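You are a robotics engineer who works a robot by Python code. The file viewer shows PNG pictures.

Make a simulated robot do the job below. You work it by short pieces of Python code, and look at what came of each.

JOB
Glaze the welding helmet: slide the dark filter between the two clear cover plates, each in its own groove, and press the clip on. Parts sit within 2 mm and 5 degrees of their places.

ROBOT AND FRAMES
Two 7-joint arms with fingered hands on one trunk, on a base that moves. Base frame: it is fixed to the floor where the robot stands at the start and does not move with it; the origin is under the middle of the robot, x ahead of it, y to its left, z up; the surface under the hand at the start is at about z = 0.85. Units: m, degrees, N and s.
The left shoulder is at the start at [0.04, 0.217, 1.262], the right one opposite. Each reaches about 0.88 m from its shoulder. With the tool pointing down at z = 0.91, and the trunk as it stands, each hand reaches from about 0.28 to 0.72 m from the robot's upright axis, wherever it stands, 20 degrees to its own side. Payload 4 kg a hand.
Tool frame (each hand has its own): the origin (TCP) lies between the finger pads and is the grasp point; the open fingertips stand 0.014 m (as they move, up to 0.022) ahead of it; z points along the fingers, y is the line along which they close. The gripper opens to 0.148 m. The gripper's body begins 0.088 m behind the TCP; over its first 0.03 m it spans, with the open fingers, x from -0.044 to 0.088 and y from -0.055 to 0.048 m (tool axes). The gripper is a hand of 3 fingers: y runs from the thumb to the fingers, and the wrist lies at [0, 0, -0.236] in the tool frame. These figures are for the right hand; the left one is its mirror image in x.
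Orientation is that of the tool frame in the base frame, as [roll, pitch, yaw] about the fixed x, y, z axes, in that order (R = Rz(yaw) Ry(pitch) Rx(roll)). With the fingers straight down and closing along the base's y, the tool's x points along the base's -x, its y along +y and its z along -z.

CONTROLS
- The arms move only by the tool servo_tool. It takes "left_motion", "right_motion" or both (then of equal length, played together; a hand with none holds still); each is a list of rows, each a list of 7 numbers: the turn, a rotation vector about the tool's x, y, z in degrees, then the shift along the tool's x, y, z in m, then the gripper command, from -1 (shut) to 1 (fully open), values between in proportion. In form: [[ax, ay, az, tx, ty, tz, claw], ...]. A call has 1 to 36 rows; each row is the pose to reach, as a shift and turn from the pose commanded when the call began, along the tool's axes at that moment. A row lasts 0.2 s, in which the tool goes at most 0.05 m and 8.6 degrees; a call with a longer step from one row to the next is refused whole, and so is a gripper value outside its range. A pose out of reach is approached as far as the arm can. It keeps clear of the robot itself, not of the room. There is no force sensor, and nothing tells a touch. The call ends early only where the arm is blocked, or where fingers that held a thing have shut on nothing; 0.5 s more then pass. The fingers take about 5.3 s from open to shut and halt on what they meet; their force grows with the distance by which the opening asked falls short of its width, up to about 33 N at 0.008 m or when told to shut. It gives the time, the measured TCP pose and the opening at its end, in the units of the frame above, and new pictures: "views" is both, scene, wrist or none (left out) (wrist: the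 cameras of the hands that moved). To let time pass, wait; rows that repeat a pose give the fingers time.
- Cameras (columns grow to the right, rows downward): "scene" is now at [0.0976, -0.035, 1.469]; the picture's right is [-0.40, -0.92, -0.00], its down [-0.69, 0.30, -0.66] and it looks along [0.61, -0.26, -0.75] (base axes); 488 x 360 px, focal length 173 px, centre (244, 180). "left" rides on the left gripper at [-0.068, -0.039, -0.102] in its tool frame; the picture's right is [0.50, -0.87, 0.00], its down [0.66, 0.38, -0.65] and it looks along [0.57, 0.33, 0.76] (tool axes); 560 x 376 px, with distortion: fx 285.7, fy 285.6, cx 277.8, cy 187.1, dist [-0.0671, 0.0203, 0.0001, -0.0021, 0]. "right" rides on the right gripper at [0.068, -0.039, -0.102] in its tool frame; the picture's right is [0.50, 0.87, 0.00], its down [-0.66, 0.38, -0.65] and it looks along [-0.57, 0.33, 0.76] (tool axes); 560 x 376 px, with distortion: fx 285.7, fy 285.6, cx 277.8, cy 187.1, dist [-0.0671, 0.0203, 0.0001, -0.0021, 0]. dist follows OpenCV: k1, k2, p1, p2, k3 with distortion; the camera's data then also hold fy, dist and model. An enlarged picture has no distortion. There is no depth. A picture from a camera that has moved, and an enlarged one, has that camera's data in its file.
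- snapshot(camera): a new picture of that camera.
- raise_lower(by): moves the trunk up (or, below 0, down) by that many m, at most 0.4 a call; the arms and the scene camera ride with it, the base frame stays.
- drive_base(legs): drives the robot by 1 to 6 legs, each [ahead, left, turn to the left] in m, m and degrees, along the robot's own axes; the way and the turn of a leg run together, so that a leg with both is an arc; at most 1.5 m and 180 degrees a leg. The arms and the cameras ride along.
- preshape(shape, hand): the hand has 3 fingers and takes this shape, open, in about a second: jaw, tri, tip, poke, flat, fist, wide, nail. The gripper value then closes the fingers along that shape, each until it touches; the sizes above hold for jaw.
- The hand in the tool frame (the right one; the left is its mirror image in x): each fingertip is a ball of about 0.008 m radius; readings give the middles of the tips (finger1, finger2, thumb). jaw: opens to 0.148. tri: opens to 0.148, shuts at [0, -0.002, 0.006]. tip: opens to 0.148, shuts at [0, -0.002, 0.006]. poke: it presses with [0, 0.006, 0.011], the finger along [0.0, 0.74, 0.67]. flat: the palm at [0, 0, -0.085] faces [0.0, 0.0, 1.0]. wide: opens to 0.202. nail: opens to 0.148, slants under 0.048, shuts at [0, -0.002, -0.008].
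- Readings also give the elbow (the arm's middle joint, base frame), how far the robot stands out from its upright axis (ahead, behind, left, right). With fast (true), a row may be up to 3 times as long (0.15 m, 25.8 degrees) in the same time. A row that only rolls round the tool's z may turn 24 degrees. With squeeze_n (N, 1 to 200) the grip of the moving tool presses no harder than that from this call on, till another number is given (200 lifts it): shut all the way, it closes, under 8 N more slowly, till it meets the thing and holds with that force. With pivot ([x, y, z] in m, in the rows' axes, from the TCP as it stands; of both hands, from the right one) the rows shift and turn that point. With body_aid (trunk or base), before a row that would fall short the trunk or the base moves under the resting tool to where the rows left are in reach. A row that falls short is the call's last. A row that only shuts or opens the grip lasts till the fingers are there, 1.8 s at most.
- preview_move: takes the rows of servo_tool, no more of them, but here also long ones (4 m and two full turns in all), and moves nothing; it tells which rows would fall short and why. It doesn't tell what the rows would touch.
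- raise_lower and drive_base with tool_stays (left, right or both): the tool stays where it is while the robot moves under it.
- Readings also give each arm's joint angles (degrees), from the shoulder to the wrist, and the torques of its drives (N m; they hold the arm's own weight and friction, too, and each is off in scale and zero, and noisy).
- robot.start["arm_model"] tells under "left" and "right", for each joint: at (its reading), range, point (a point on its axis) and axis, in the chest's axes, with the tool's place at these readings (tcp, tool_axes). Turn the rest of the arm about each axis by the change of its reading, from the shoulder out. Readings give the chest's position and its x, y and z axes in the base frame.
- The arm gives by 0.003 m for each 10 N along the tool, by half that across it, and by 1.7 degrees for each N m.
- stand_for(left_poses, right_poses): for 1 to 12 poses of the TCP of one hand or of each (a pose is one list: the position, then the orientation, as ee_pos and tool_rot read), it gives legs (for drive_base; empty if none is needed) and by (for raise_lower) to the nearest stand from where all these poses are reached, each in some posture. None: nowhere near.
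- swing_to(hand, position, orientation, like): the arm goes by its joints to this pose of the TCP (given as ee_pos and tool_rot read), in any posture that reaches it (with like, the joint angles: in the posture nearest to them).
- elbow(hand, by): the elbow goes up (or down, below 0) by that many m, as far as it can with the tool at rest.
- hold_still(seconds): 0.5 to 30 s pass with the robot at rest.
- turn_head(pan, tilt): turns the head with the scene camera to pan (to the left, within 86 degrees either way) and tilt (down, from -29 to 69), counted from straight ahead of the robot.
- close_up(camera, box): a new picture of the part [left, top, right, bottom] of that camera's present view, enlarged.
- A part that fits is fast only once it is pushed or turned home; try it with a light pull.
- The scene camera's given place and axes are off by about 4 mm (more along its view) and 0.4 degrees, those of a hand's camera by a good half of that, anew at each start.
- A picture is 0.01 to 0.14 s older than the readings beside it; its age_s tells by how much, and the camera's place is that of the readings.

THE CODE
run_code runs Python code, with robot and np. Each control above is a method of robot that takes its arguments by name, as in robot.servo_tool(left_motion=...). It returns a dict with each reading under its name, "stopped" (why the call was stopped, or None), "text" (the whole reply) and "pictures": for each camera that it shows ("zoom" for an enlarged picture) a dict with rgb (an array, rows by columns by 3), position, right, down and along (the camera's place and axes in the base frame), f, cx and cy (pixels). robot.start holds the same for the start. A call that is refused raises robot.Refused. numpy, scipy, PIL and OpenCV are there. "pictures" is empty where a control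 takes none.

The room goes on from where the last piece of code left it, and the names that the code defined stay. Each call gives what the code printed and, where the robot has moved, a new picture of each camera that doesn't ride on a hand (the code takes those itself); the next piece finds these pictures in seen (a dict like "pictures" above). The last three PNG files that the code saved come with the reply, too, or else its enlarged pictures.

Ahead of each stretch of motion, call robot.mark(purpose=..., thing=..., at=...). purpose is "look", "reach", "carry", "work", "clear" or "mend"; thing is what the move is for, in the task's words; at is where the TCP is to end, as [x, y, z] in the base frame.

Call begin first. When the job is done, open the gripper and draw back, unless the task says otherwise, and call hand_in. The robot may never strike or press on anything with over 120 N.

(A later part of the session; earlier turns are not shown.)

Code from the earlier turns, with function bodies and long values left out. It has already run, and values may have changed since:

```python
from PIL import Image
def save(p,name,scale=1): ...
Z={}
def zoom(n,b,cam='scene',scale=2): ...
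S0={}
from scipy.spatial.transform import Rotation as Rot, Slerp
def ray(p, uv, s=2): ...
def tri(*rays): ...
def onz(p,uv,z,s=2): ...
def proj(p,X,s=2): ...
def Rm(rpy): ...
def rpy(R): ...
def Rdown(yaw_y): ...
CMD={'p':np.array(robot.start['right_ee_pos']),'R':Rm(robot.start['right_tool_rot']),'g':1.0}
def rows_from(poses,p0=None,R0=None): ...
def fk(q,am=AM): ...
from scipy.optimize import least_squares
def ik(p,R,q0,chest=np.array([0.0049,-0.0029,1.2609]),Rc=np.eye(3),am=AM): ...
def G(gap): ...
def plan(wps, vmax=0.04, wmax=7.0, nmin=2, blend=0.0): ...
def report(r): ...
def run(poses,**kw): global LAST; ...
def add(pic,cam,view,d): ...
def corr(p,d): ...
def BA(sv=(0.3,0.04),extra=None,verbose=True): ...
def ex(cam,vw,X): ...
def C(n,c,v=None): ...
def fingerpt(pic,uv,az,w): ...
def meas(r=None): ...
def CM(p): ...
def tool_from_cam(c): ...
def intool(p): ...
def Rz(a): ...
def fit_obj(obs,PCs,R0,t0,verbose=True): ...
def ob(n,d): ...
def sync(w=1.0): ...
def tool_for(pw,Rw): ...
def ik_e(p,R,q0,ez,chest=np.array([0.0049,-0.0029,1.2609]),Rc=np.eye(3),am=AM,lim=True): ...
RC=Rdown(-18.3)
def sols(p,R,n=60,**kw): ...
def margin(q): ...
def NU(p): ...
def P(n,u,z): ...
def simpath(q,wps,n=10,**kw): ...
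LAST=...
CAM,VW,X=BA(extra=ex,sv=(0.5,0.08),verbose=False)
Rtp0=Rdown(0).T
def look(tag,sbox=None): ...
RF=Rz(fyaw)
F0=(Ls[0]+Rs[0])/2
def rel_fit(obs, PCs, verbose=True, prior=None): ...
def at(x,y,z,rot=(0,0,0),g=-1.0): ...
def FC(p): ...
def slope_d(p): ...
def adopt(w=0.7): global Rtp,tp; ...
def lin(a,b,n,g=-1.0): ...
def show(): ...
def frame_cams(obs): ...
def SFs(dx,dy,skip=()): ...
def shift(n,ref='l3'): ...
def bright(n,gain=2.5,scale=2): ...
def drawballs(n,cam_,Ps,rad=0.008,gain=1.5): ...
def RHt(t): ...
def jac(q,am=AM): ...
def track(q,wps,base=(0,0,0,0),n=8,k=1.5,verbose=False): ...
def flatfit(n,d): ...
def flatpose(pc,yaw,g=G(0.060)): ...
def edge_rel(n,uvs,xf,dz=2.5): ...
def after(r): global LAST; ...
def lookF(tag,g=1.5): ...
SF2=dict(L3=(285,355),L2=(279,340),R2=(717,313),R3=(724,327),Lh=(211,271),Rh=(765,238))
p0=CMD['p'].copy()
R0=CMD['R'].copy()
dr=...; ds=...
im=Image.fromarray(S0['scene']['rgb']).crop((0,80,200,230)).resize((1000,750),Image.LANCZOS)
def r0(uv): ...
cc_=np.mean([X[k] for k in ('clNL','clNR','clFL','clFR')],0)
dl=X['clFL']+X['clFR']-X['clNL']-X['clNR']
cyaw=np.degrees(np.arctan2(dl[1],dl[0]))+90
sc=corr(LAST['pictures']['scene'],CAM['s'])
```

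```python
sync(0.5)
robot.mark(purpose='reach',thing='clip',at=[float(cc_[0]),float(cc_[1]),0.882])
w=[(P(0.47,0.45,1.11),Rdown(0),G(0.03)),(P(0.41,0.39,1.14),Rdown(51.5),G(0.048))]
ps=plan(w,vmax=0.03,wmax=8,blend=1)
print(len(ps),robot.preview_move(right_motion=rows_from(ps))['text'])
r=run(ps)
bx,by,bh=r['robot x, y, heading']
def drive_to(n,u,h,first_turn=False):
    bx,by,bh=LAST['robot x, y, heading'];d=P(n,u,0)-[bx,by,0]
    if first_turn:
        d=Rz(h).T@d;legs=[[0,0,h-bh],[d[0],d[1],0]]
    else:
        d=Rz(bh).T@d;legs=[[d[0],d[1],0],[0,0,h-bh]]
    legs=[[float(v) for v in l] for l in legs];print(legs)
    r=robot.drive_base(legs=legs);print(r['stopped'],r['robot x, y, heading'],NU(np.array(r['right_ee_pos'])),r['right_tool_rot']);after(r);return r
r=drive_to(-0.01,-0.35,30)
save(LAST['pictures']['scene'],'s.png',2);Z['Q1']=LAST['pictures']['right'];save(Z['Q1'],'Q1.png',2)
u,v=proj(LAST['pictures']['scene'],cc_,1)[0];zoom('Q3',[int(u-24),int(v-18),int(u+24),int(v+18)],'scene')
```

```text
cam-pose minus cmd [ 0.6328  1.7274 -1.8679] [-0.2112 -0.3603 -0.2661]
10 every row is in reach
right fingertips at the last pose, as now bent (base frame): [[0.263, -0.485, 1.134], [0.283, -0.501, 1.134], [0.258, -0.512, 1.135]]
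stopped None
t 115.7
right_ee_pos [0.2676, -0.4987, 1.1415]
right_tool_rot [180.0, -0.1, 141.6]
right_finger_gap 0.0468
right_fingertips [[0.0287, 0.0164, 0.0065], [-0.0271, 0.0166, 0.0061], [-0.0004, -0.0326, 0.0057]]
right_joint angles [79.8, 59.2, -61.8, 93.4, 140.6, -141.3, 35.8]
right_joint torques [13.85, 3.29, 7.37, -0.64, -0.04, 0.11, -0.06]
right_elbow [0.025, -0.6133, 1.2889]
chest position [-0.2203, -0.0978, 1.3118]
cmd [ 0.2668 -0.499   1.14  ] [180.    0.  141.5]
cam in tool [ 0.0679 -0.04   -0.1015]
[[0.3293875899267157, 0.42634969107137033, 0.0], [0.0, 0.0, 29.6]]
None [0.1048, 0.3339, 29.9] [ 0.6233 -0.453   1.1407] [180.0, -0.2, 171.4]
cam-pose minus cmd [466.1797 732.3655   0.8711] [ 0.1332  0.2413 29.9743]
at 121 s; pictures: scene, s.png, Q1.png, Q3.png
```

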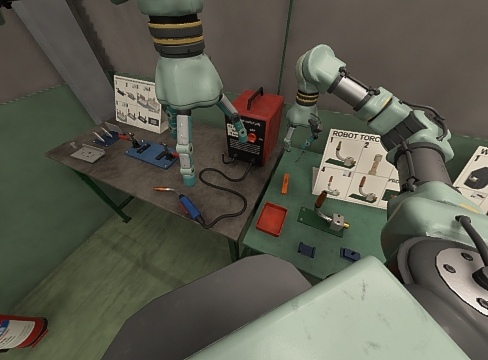

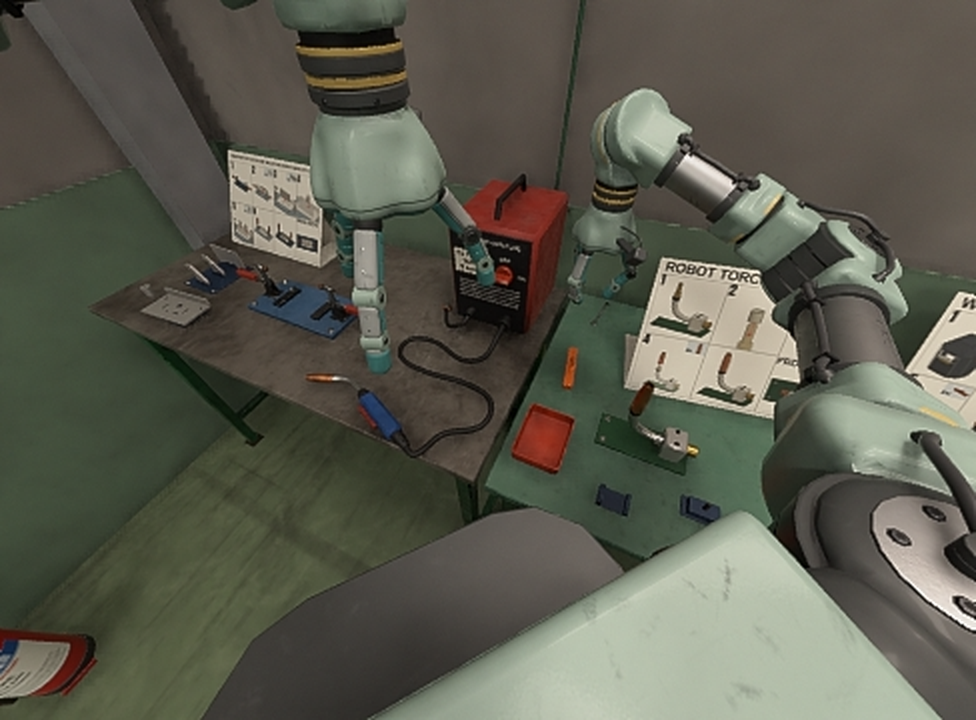

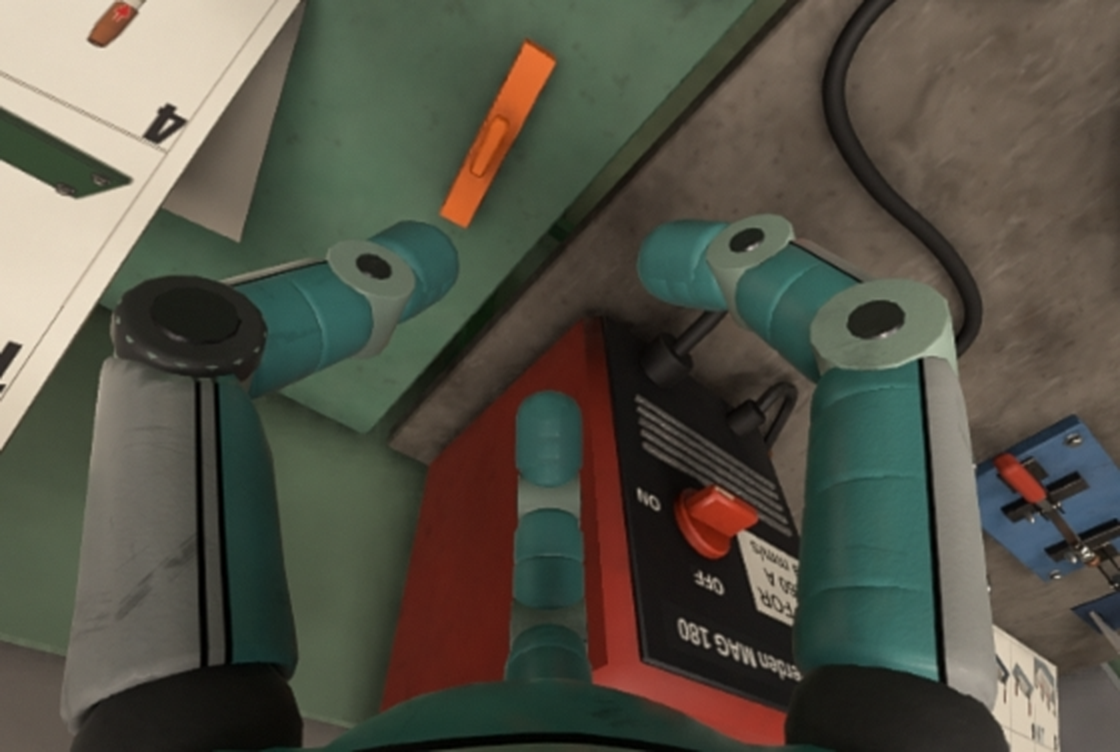

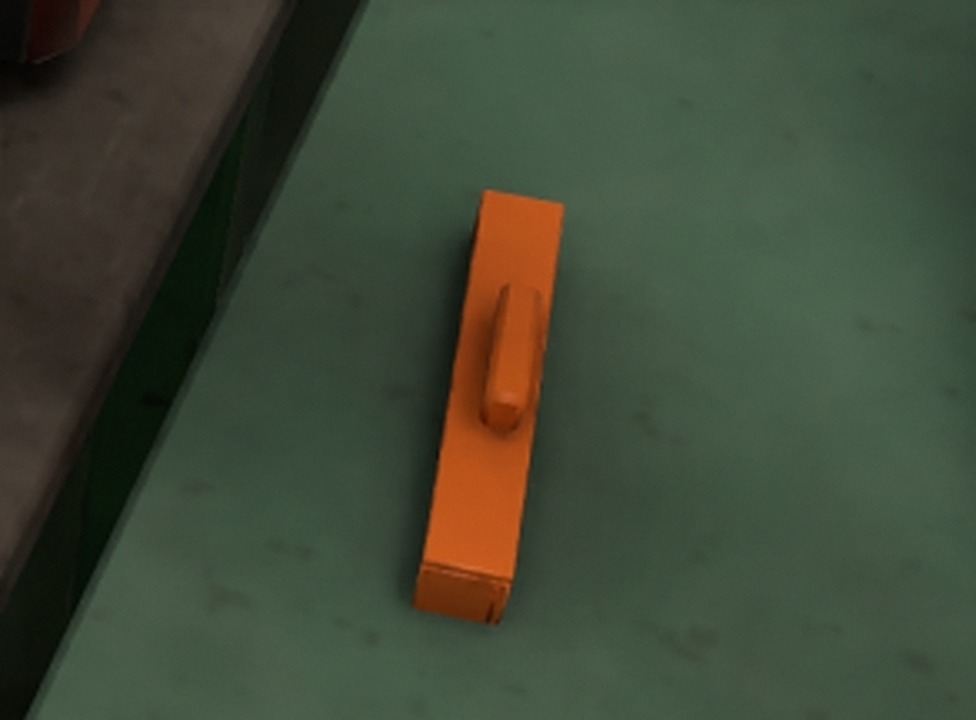

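```python
zoom('Q2',[190,12,310,122],'right')
print(proj(C('Q2','r'),np.array([X[k] for k in ('clNL','clNR','clFL','clFR')])),proj(C('Q3','s'),np.array([X[k] for k in ('clNL','clNR','clFL','clFR')])))
RK=Rdown(cyaw);pre=cc_+[0,0,0.055]
ps=plan([(pre+[0,0,0.10],RK,G(0.048)),(pre+[0,0,0.003],RK,G(0.048))],vmax=0.03,blend=1)+[(pre,RK,G(0.048))]
print(len(ps),robot.preview_move(right_motion=rows_from(ps+[(cc_+[0,0,0.015],RK,0)]))['text'])
r=run(ps);sync(0);print(NU(np.array(r['right_elbow'])))
zoom('R1',[260,5,400,130],'right');zoom('R2',[200,95,340,205],'right')
```

```text
[[751.7454 138.6296]
 [650.7473  71.2118]
 [459.0339 699.4802]
 [372.1294 654.5427]] [[420.7574 561.5505]
 [508.8495 581.3283]
 [478.6054 190.408 ]
 [557.7701 205.9781]]
10 every row is in reach
right fingertips at the last pose, as now bent (base frame): [[0.765, 0.237, 0.875], [0.819, 0.229, 0.875], [0.785, 0.186, 0.875]]
stopped None
t 123.9
right_ee_pos [0.7899, 0.2162, 0.9192]
right_tool_rot [179.9, -0.2, 171.4]
right_finger_gap 0.0469
right_fingertips [[0.0287, 0.0164, 0.0065], [-0.0271, 0.0166, 0.0061], [-0.0004, -0.0326, 0.0057]]
right_joint angles [49.0, 48.1, -43.4, 71.1, 98.8, -114.2, -2.5]
right_joint torques [15.5, 7.78, 6.5, 0.6, -0.03, 0.08, -0.07]
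right_elbow [0.5577, 0.0514, 1.1589]
chest position [0.1102, 0.3363, 1.311]
cmd [0.7892 0.2175 0.921 ] [-180.        0.      171.4732]
cam in tool [ 0.0689 -0.0399 -0.1031]
cam-pose minus cmd [-0.2429 -1.8912 -0.1914] [ 0.1402  0.2711 -0.0032]
[ 0.5134 -0.2239  1.1589]
at 124 s; pictures: scene, Q2.png, R1.png, R2.png
```

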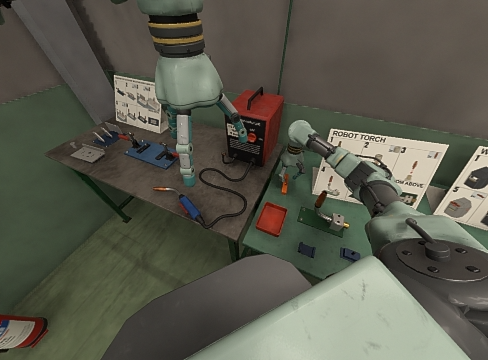

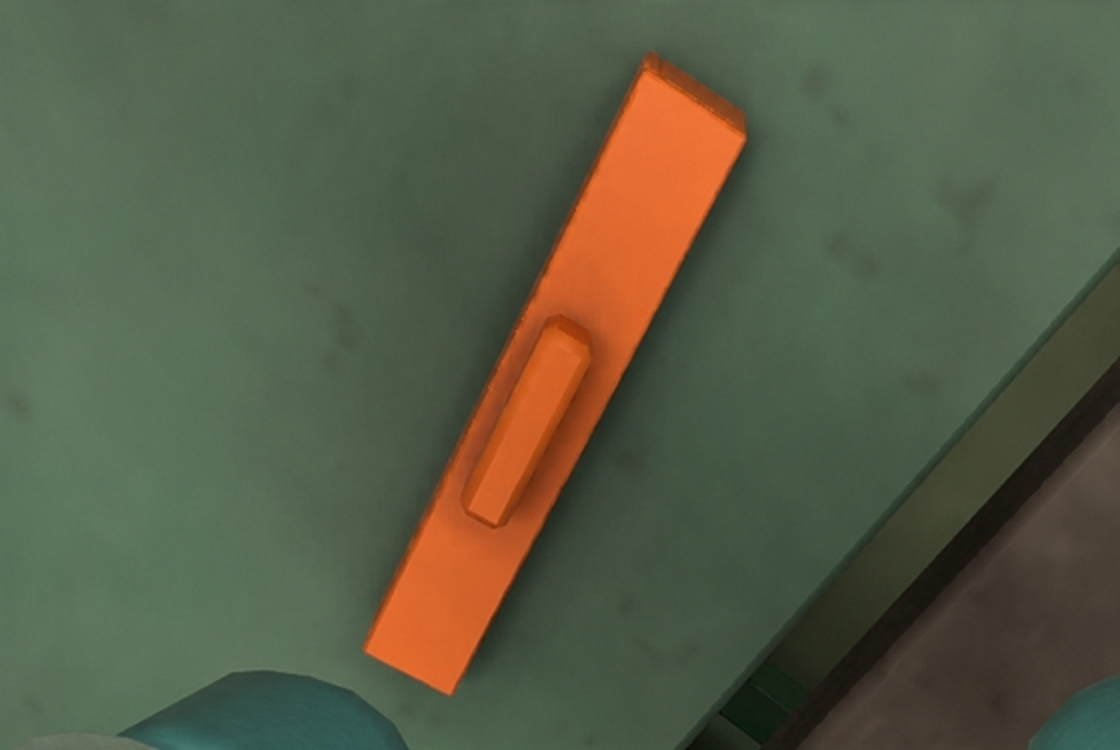

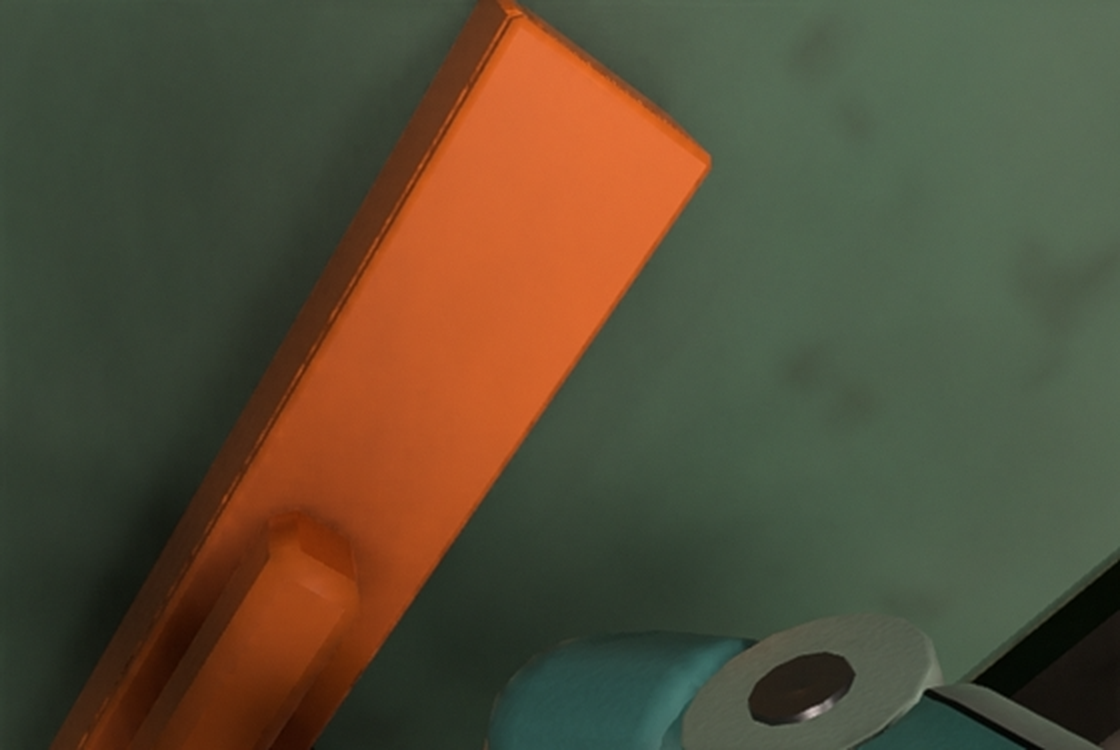

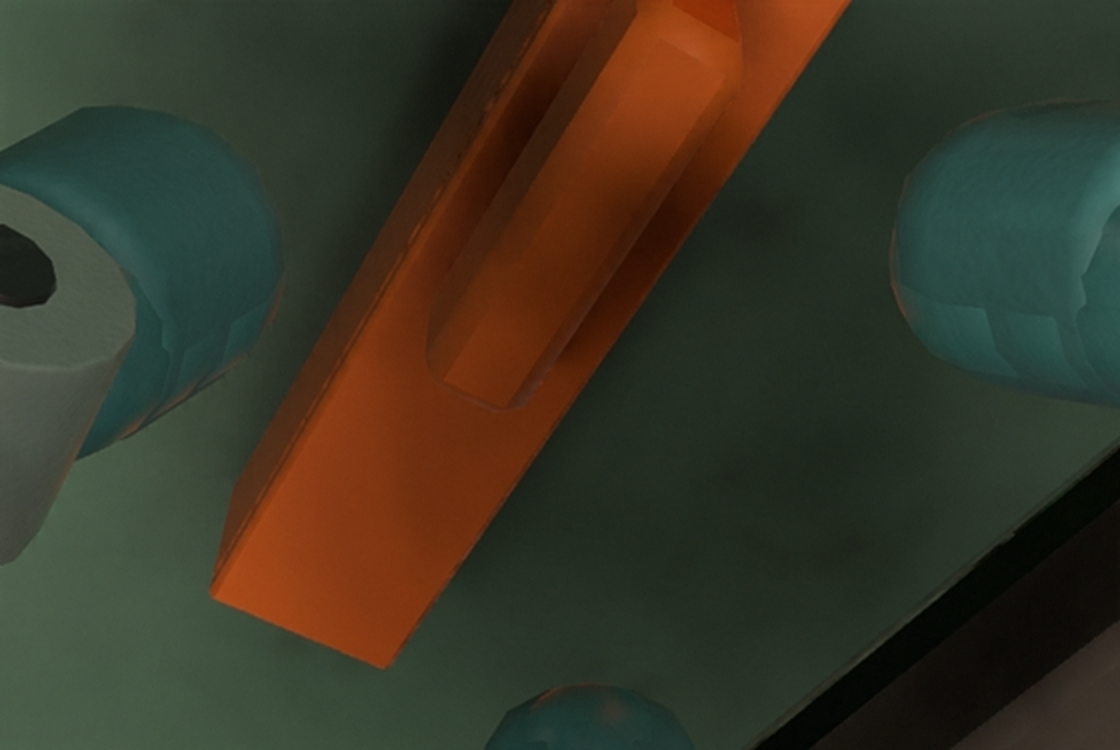

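```python
def clipmodel(m):
    L,Wd,Hh,rl,rw,rh,ro=m;b=0.6;d={}
    for s,sg in (('N',1),('F',-1)):
        for t,tg_ in (('R',-1),('L',1)):
            d[s+t]=[tg_*(Wd/2-b),sg*(L/2-b),0];d[s+t+'o']=[tg_*(Wd/2-.2),sg*(L/2-.2),-.3];d[s+t+'b']=[tg_*(Wd/2-.2),sg*(L/2-.2),-Hh+.2];d['r'+s+t]=[ro+tg_*rw/2,sg*rl/2,rh]
    return {k:np.array(v)/1000 for k,v in d.items()}
CO={'R1':('r',0,dict(NR=(521,22),NL=(704,163),rNR=(285,581),rNL=(341,609))),'R2':('r',0,dict(FR=(216,598),FL=(384,668),rNR=(657,40),rNL=(722,73),rFR=(442,382),rFL=(507,407),FRb=(234,487))),
'Q2':('r',1,dict(NR=(647,71),NL=(742,136),FR=(365,651),FL=(451,694),rFR=(468,510),rFL=(494,524))),
'r_clip':('r',2,dict(NLo=(789,295),NRo=(731,260),FLo=(337,528),FRo=(280,498),NRb=(708,191),FRb=(262,432),rFL=(483,492),rFR=(466,484))),
'clip':('s',3,dict(NLo=(383,568),NRo=(483,551),FLo=(468,183),FRo=(556,168),NRb=(519,598),NLb=(423,617),FRb=(590,220))),
'Q3':('s',4,dict(NLo=(423,561),NRo=(513,578),FLo=(485,190),FRo=(563,203),NRb=(499,624),NLb=(414,607)))}
def f(x):
    M=clipmodel(x[:7]);t=cc_+x[7:10]/1000;R=Rz(cyaw+x[10]);res=[]
    for n,(c,v,d) in CO.items():
        cam_=corr(Z[n],CAM[c]+x[11+6*v:17+6*v])
        for k,uv in d.items(): res+=list((proj(cam_,t+R@M[k])[0]-uv)/1.5)
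    return np.r_[res,x[11:]/np.tile([1,1,1,.12,.12,.12],5)]
s=least_squares(f,np.r_[126,21,17,36,6,13,-1,np.zeros(34)]);print(s.x[:17].round(2),np.sqrt(np.diag(np.linalg.inv(s.jac.T@s.jac)))[:11].round(2),s.fun.round(1))
CMOD=clipmodel(s.x[:7]);cm=s.x[:7]
pa,Ra=tool_from_cam(corr(Z['R1'],CAM['r']+s.x[11:17]))
tc=Ra.T@(cc_+s.x[7:10]/1000-pa);print('clip in tool',tc,Rot.from_matrix(Rtp0.T@Ra.T@Rz(cyaw+s.x[10])).as_rotvec(degrees=True))
```

```text
[126.14  20.89  18.69  35.75   5.9   14.2   -2.21  -0.72  -1.     2.21  -0.23  -0.05  -0.57   0.02  -0.08   0.05  -0.07] [0.29 0.11 0.18 0.15 0.1  0.2  0.1  0.84 0.71 0.93 0.08] [-1.3  0.8  0.8 -1.1  1.2 -1.2  0.4  0.8 -0.5 -1.1  0.7 -0.9  0.2 -0.8  0.2  1.7  0.7 -1.8 -2.7  0.5  0.5  3.1 -0.7  0.7  0.4 -0.3  0.4  0.5 -0.5
  0.6 -0.2 -1.1  0.8 -0.4  0.1 -0.3  1.   1.6 -0.  -0.3  0.1  1.1 -1.5 -1.  -0.3 -2.5  0.1  0.8  0.4  0.5  0.3  0.3 -1.3 -0.9  0.7  0.4  0.6  0.1
 -0.2  0.5 -0.   0.3 -0.1 -0.9  1.3 -0.6 -0.2 -0.1 -0.9 -0.4  0.4  0.8  0.1  0.4 -0.7 -0.1 -0.  -0.6  0.  -0.6  0.4 -0.6  0.3 -0.1  0.2 -0.2  0.3
 -0.1 -0.2  0.2 -0.1  0.3 -0.3  0.4 -0.2 -0.2 -0.2  0.1  0.1  0.9  0.2 -0.1  0.1  0.   0.  -0. ]
clip in tool [0.0001 0.0008 0.0523] [-0.2177  0.1284 -0.3076]
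at 124 s; pictures: none, as the robot has not moved
```

```python
p0=CMD['p'].copy();gp=p0+RK@(tc+[0,-0.0022+0.0042,-0.0158])
r=run([(gp+[0,0,h],RK,G(g_)) for h,g_ in ((0.027,0.048),(0.015,0.046),(0.006,0.042),(0.0015,0.038),(0,0.034))]+[(gp,RK,-1.0)]*2,squeeze_n=5);sync(0);print(NU(np.array(r['right_elbow'])))
def lookC(tag,sbox=None,g=1.3):
    zoom(tag+'1',[280,15,420,130],'right');zoom(tag+'2',[170,110,370,244],'right')
    if sbox is None:
        u,v=proj(LAST['pictures']['scene'],CMD['p']+[0,0,-0.02],1)[0];sbox=[int(u-26),int(v-19),int(u+26),int(v+19)]
    zoom(tag+'3',sbox,'scene')
    for i in '123': bright(tag+i,g)
lookC('S')
```

```text
stopped None
t 127.3
right_ee_pos [0.7911, 0.22, 0.8837]
right_tool_rot [180.0, -0.2, 171.4]
right_finger_gap 0.0093
right_fingertips [[0.0073, 0.0045, 0.0065], [-0.0065, 0.0044, 0.0047], [0.0003, -0.0159, 0.0062]]
right_joint angles [46.9, 45.3, -43.1, 66.4, 93.6, -108.7, -7.5]
right_joint torques [14.42, 7.72, 5.59, 1.42, 0.12, 0.12, 0.03]
right_elbow [0.5567, 0.0618, 1.1431]
chest position [0.11, 0.3363, 1.311]
cmd [0.7895 0.2202 0.8845] [-180.        0.      171.4732]
cam in tool [ 0.0698 -0.0401 -0.1012]
cam-pose minus cmd [-0.0414 -0.9074 -0.9661] [ 0.0955  0.1786 -0.0515]
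[ 0.5091 -0.2335  1.1431]
at 127 s; pictures: scene, S1.png, S2.png, S3.png
```

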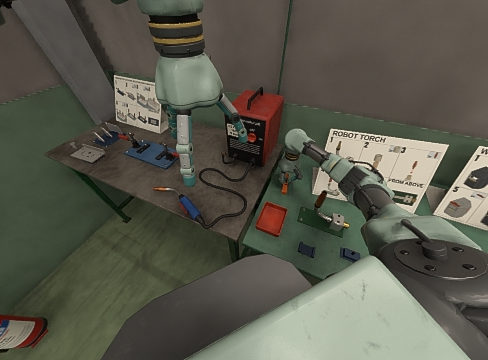

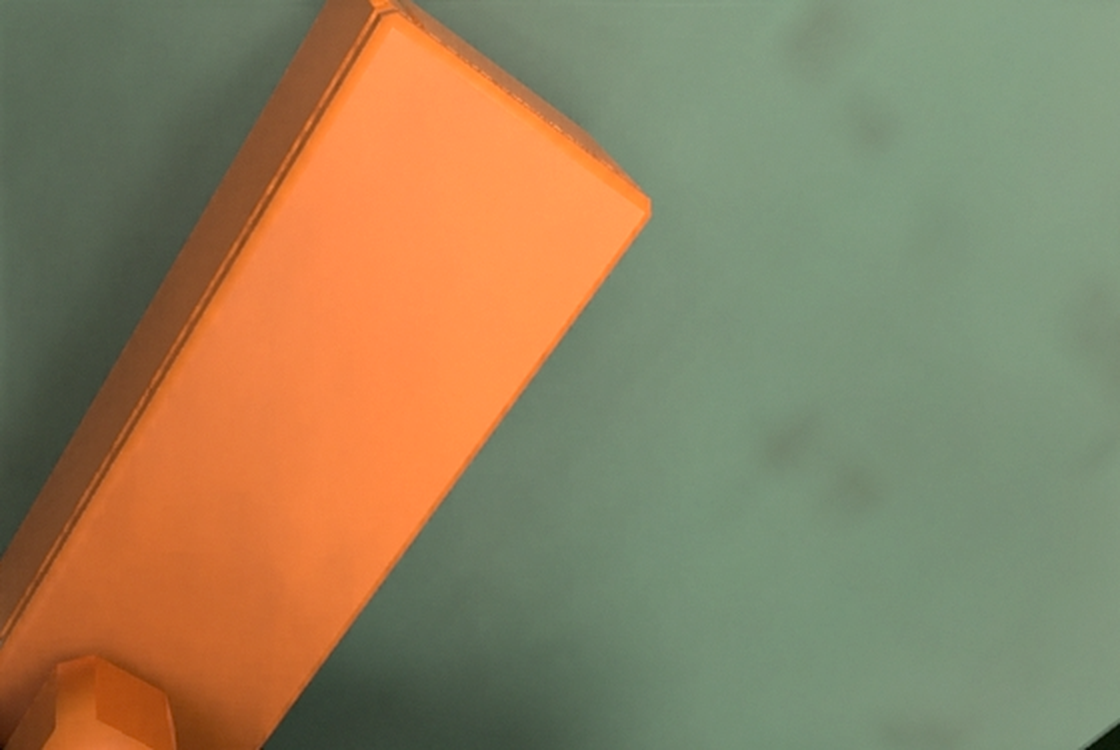

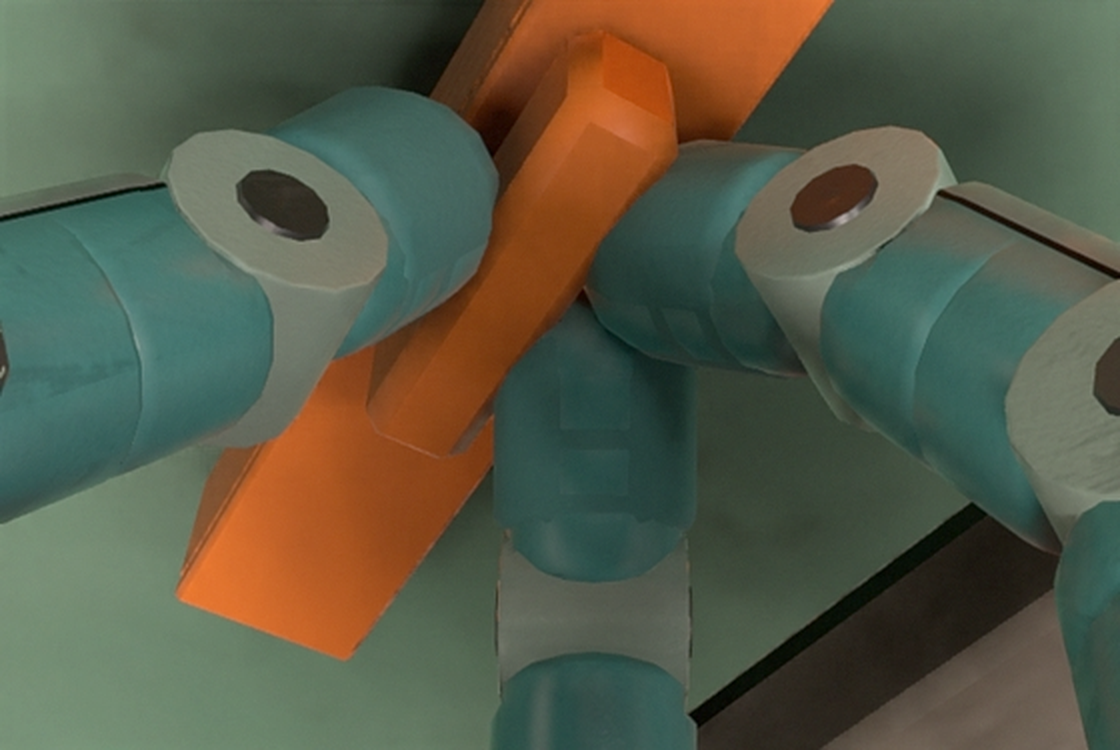

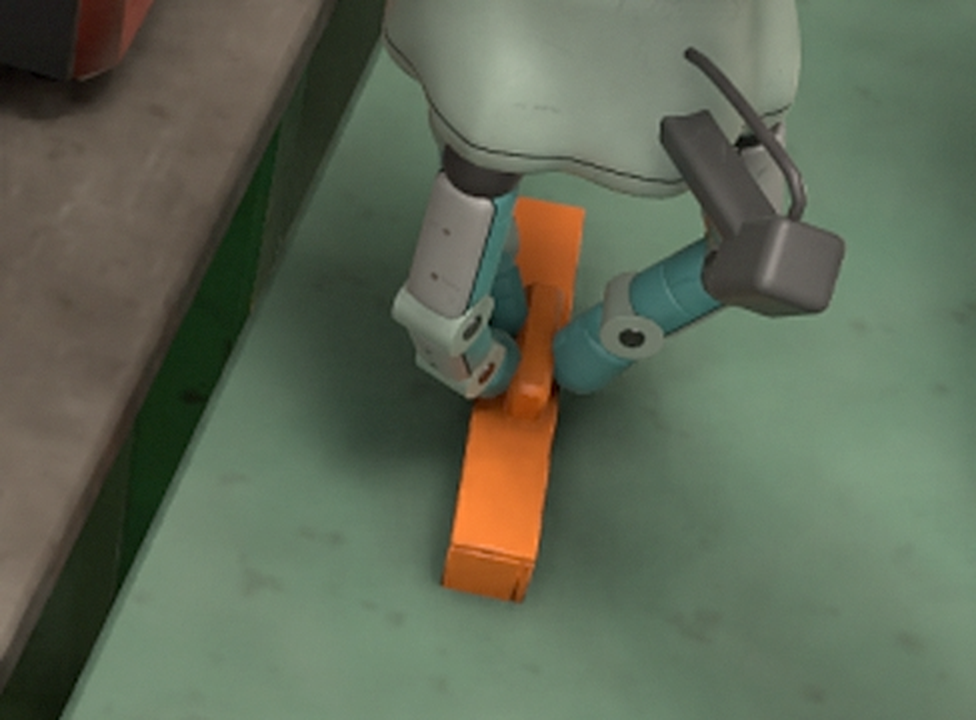

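```python
t0c=np.array([0,0,0.0])
tp,Rtp=fit_obj(ob('S1',{'NR':(393,26),'NL':(642,208)})+ob('S2',{'FR':(181,599),'FL':(346,659),'rNR':(588,123),'rNL':(645,152),'rFR':(383,435),'rFL':(443,457)}),CMOD,Rtp0,t0c)
robot.mark(purpose='carry',thing='clip',at=[0.347,-0.608,1.055])
r=run([(gp+[0,0,h],RK,-1.0) for h in (0.002,0.007,0.014,0.022,0.03,0.036)]);sync(0)
lookC('T')
```

```text
x [ -4.32  -0.73 -16.88  -0.39  -0.52  -0.47] sd [0.05 0.04 0.09 0.09 0.21 0.04] res [-2.9 -1.6  0.5  1.6  0.6 -0.3 -0.7  0.9 -2.  -1.6  7.2  4.2 -1.  -3.3 -1.3  0.3]
stopped None
t 129.0
right_ee_pos [0.7901, 0.2196, 0.9213]
right_tool_rot [179.9, -0.2, 171.4]
right_finger_gap 0.0088
right_fingertips [[0.0073, 0.0045, 0.0065], [-0.0065, 0.0044, 0.0047], [0.0003, -0.0159, 0.0062]]
right_joint angles [49.4, 47.8, -43.8, 70.9, 98.8, -114.2, -2.3]
right_joint torques [15.69, 8.53, 6.2, 1.14, 0.16, -0.04, 0.02]
right_elbow [0.5619, 0.0554, 1.1581]
chest position [0.1101, 0.3363, 1.311]
cmd [0.7895 0.2202 0.9205] [-180.        0.      171.4732]
cam in tool [ 0.0692 -0.0397 -0.1021]
cam-pose minus cmd [-0.2546 -0.8865  1.659 ] [ 0.2255  0.1318 -0.0587]
at 129 s; pictures: scene, T1.png, T2.png, T3.png
```

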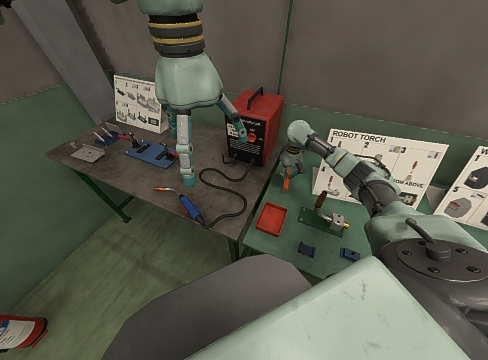

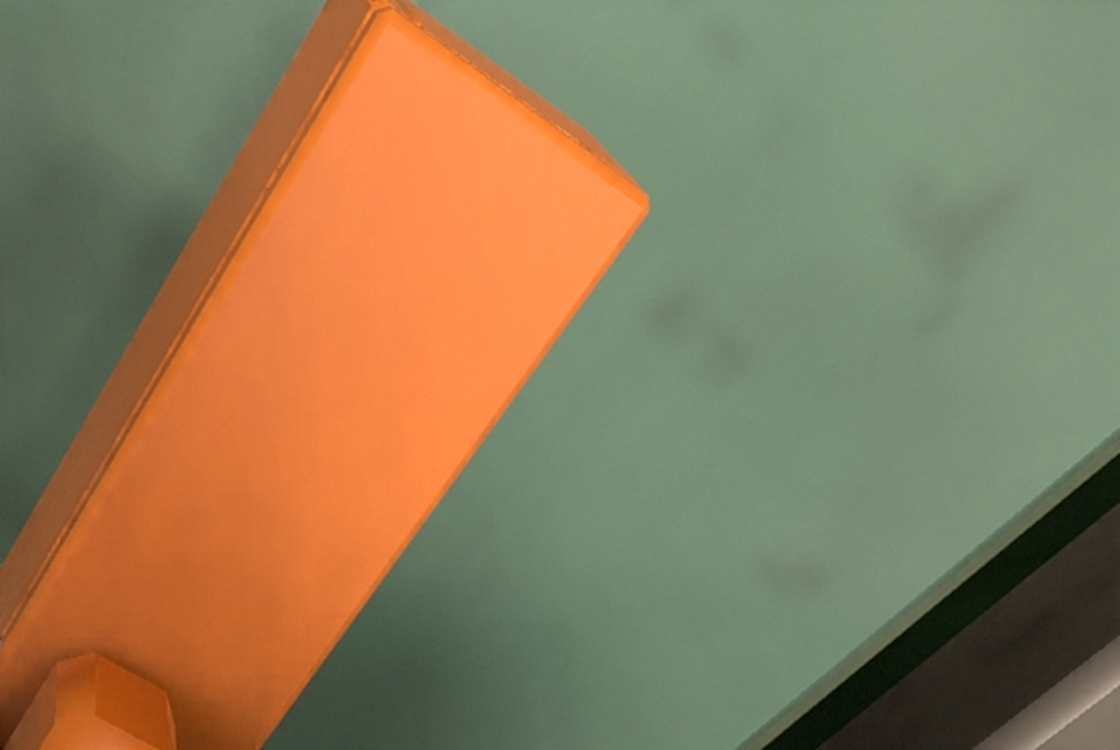

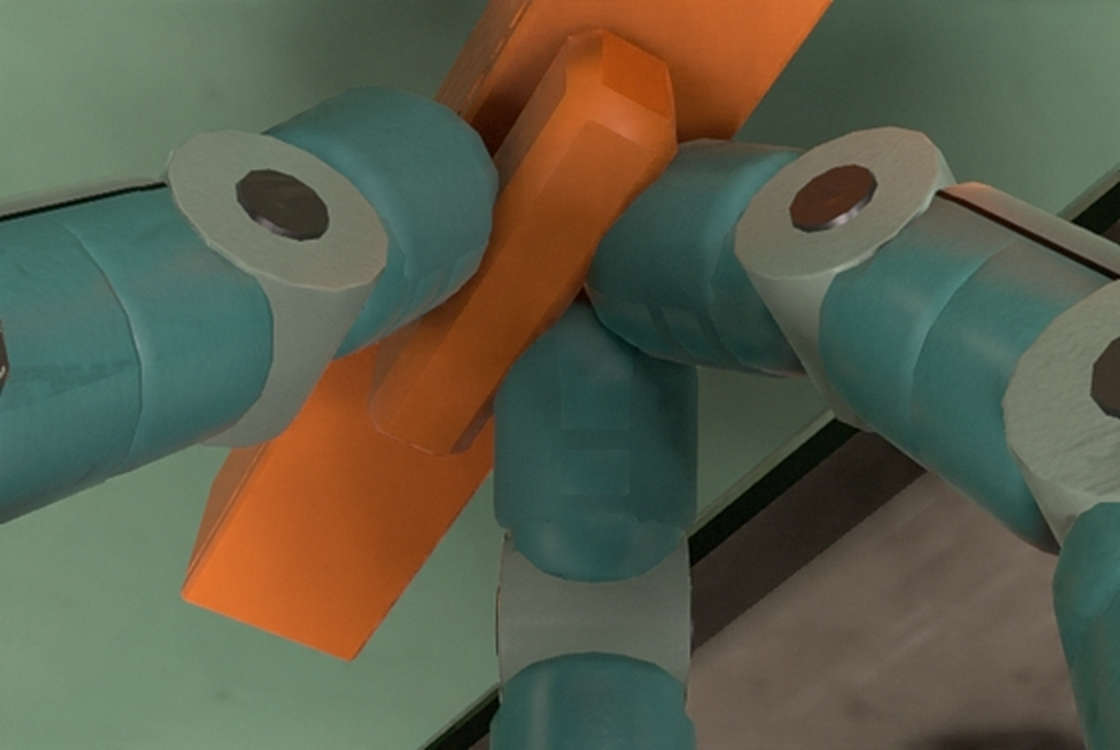

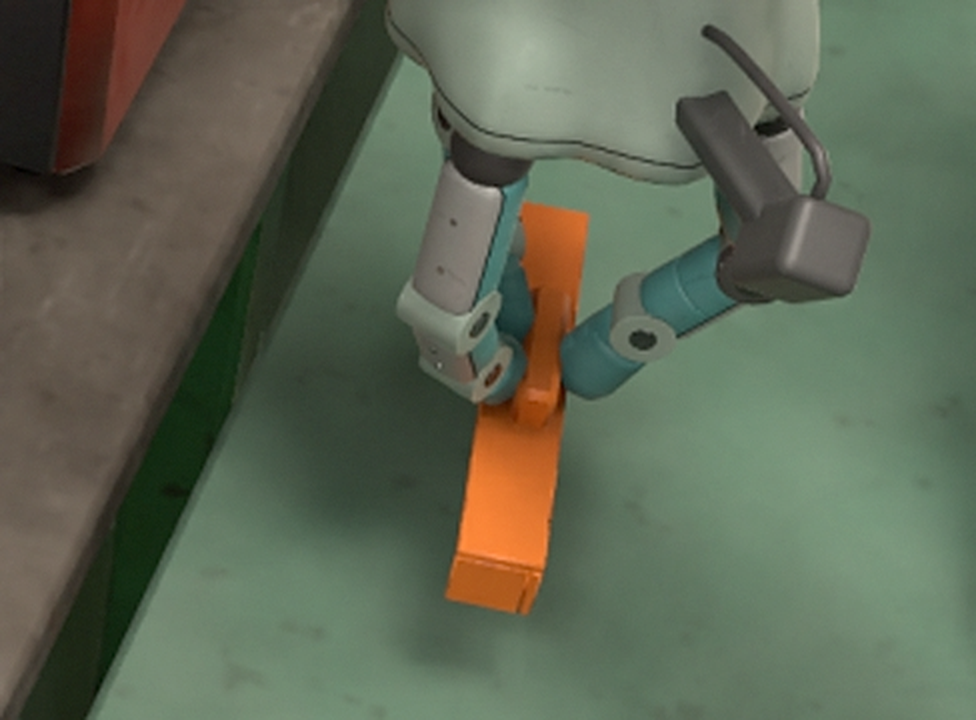

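```python
w=[(gp+[0,0,0.15],Rdown(cyaw-15),-1.0),(P(0.61,-0.43,1.11),Rdown(35),-1.0),(P(0.548,-0.385,1.125),Rdown(12),-1.0)]
ps=plan(w,vmax=0.016,wmax=5,blend=2)
print(len(ps),robot.preview_move(right_motion=rows_from(ps))['text'])
r=run(ps)
if r['right_finger_gap']>0.005 and not r['stopped']:
    r=drive_to(-0.05,0.06,0,first_turn=True);print(r['right_finger_gap'])
lookC('U')
```

```text
20 every row is in reach
right fingertips at the last pose, as now bent (base frame): [[0.645, 0.201, 1.119], [0.648, 0.189, 1.12], [0.625, 0.19, 1.119]]
stopped None
t 133.5
right_ee_pos [0.6426, 0.1948, 1.124]
right_tool_rot [-179.7, 0.1, 102.0]
right_finger_gap 0.0089
right_fingertips [[0.0073, 0.0045, 0.0065], [-0.0065, 0.0044, 0.0047], [0.0003, -0.0159, 0.0062]]
right_joint angles [82.8, 73.3, -71.1, 117.3, 138.8, -127.2, 107.4]
right_joint torques [10.97, 2.85, 7.05, -1.87, 0.11, 0.02, 0.04]
right_elbow [0.5339, -0.0607, 1.3046]
chest position [0.1097, 0.3358, 1.3115]
cmd [0.6412 0.1935 1.125 ] [180.   0. 102.]
cam in tool [ 0.0666 -0.0424 -0.1018]
[[0.0, 0.0, -29.9], [-0.1711108212401395, -0.375165905860144, 0.0]]
None [-0.0671, -0.0421, -0.3] [0.4459 0.316  1.1249] [179.8, 0.2, 71.5]
cam-pose minus cmd [-319.7755 -632.7855    0.0384] [ -0.2153  -0.1646 -30.4859]
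0.0089
at 139 s; pictures: scene, U1.png, U2.png, U3.png
```

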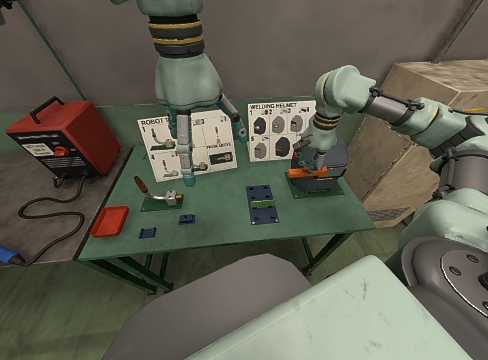

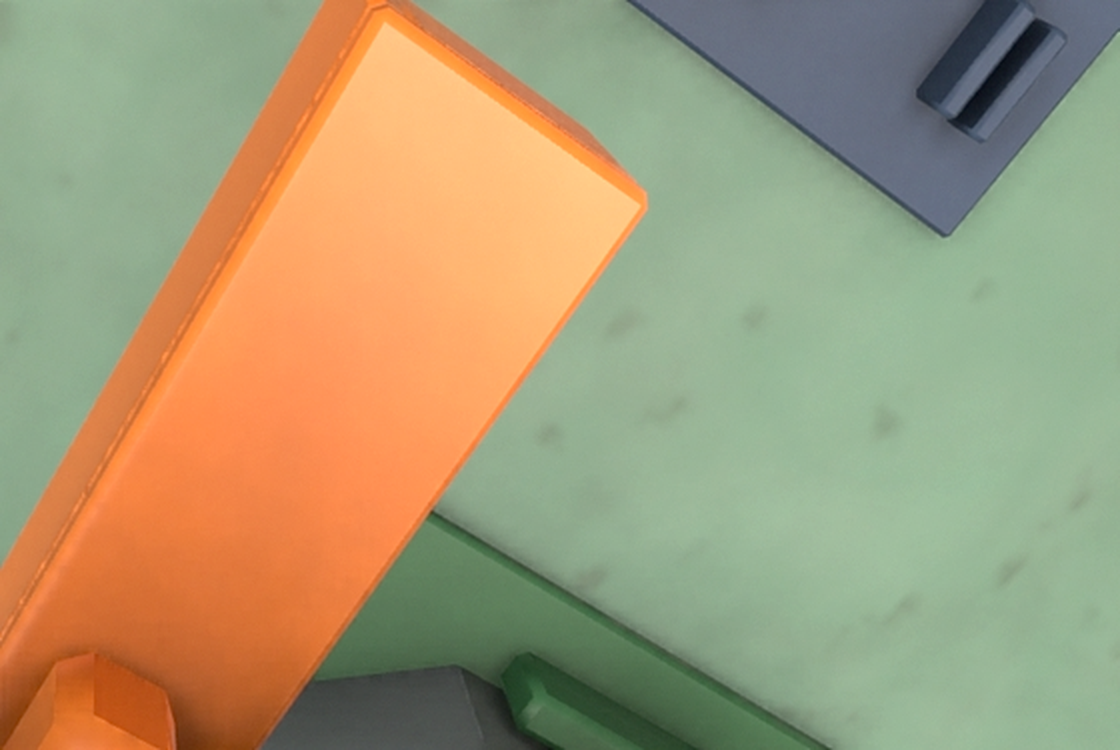

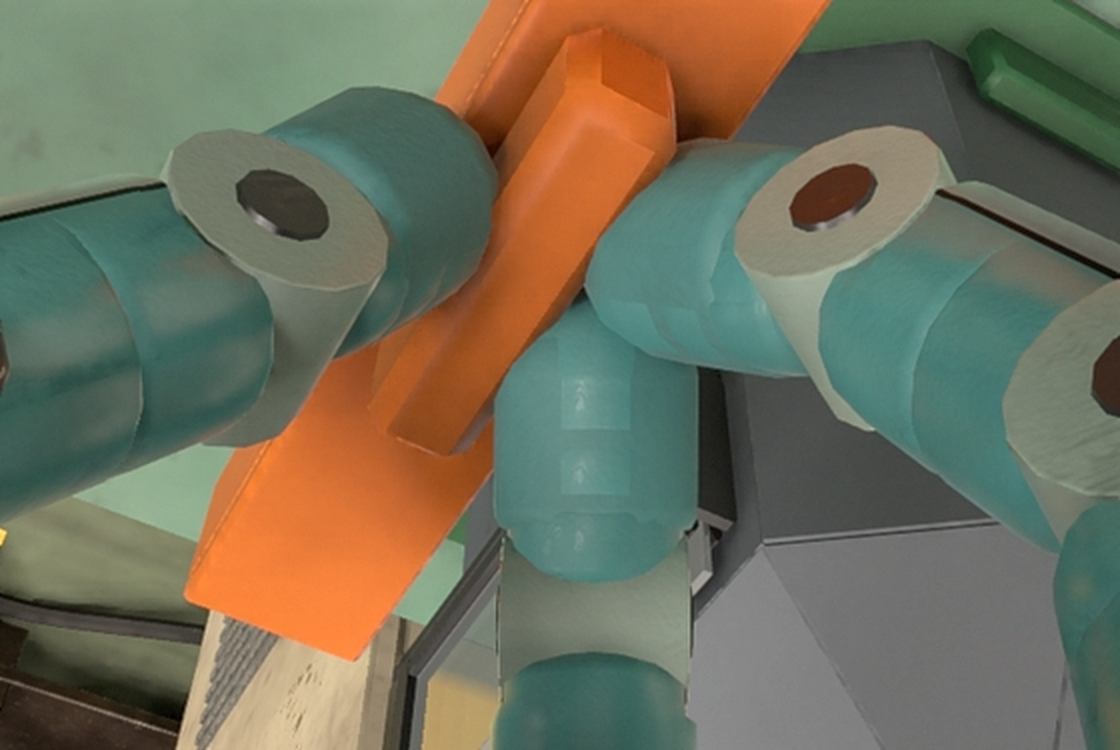

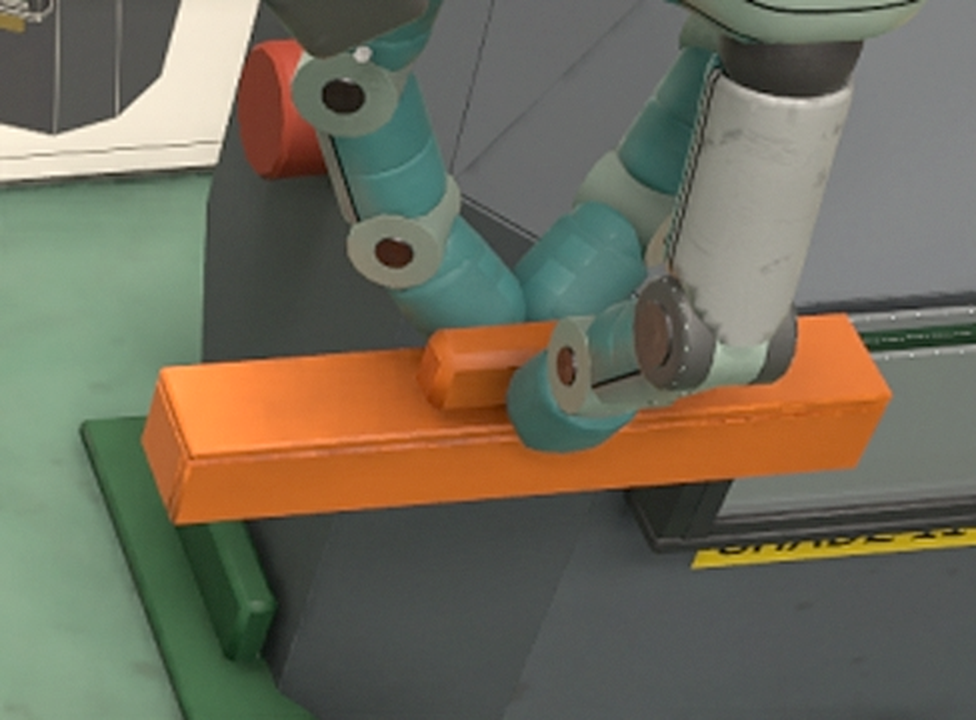

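```python
tp,Rtp=fit_obj(ob('U1',{'NR':(387,22),'NL':(640,206)})+ob('U2',{'FR':(190,601),'FL':(356,660),'rNR':(591,123),'rNL':(653,152),'rFR':(386,432),'rFL':(449,454)}),CMOD,Rtp0,t0c)
pa,Ra=tool_from_cam(C('U1','r'))
print(proj(C('U3','s'),np.array([pa+Ra@(tp+Rtp@CMOD[k]) for k in ('NLo','NRo','NLb','NRb','FLo','FRo','FRb')])))
pe,Re,_=at(-9.8,0,31.5,(0,0,0))
ps=plan([(pe+RF@[-0.012,0.02,0.025],Re,-1.0),(pe+RF@[-0.001,0,0.008],Re,-1.0)],vmax=0.018,blend=1.5)+[(pe+[0,0,h],Re,-1.0) for h in (0.004,0.001,0)]
print(len(ps),robot.preview_move(right_motion=rows_from(ps+[at(-9.8,0,10)]))['text'])
r=run(ps);sync(0)
u,v=proj(LAST['pictures']['scene'],F0+[0,0,0.005],1)[0];SB=[int(u-25),int(v-18),int(u+29),int(v+22)]
def lookC2(tag,g=1.5):
    zoom(tag+'1',[270,0,420,120],'right');zoom(tag+'2',[170,110,370,244],'right');zoom(tag+'3',SB,'scene')
    for i in '123': bright(tag+i,g)
lookC2('V')
```

```text
x [ -3.88  -0.73 -17.31  -0.46  -0.62   0.05] sd [0.05 0.04 0.09 0.09 0.21 0.04] res [-0.5  0.9  0.2 -1.   0.7 -1.1 -1.9  0.1 -2.2 -2.9  2.1  2.3  2.4 -0.7 -1.   2.5]
[[159.6703 369.5187]
 [191.0458 453.3434]
 [141.6757 439.8407]
 [171.8852 523.3085]
 [846.8276 314.0963]
 [894.0434 395.6337]
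 [858.5611 466.1579]]
14 every row is in reach
right fingertips at the last pose, as now bent (base frame): [[0.355, -0.603, 1.041], [0.351, -0.615, 1.041], [0.332, -0.603, 1.041]]
stopped None
t 142.1
right_ee_pos [0.348, -0.6073, 1.0683]
right_tool_rot [-179.4, -0.5, 72.0]
right_finger_gap 0.0087
right_fingertips [[0.0073, 0.0045, 0.0065], [-0.0065, 0.0044, 0.0047], [0.0003, -0.0159, 0.0062]]
right_joint angles [69.7, 78.6, -65.6, 87.5, 124.9, -115.9, 64.3]
right_joint torques [10.52, 5.82, 7.81, -1.49, 0.15, -0.02, 0.01]
right_elbow [0.0684, -0.6133, 1.2892]
chest position [-0.0633, -0.0473, 1.3086]
cmd [ 0.3476 -0.6079  1.0693] [-179.3811   -0.4628   71.9505]
cam in tool [ 0.0656 -0.0404 -0.1009]
cam-pose minus cmd [-1.919  -1.6983 -1.4961] [-0.0197  0.0383 -0.0145]
at 142 s; pictures: scene, V1.png, V2.png, V3.png
```

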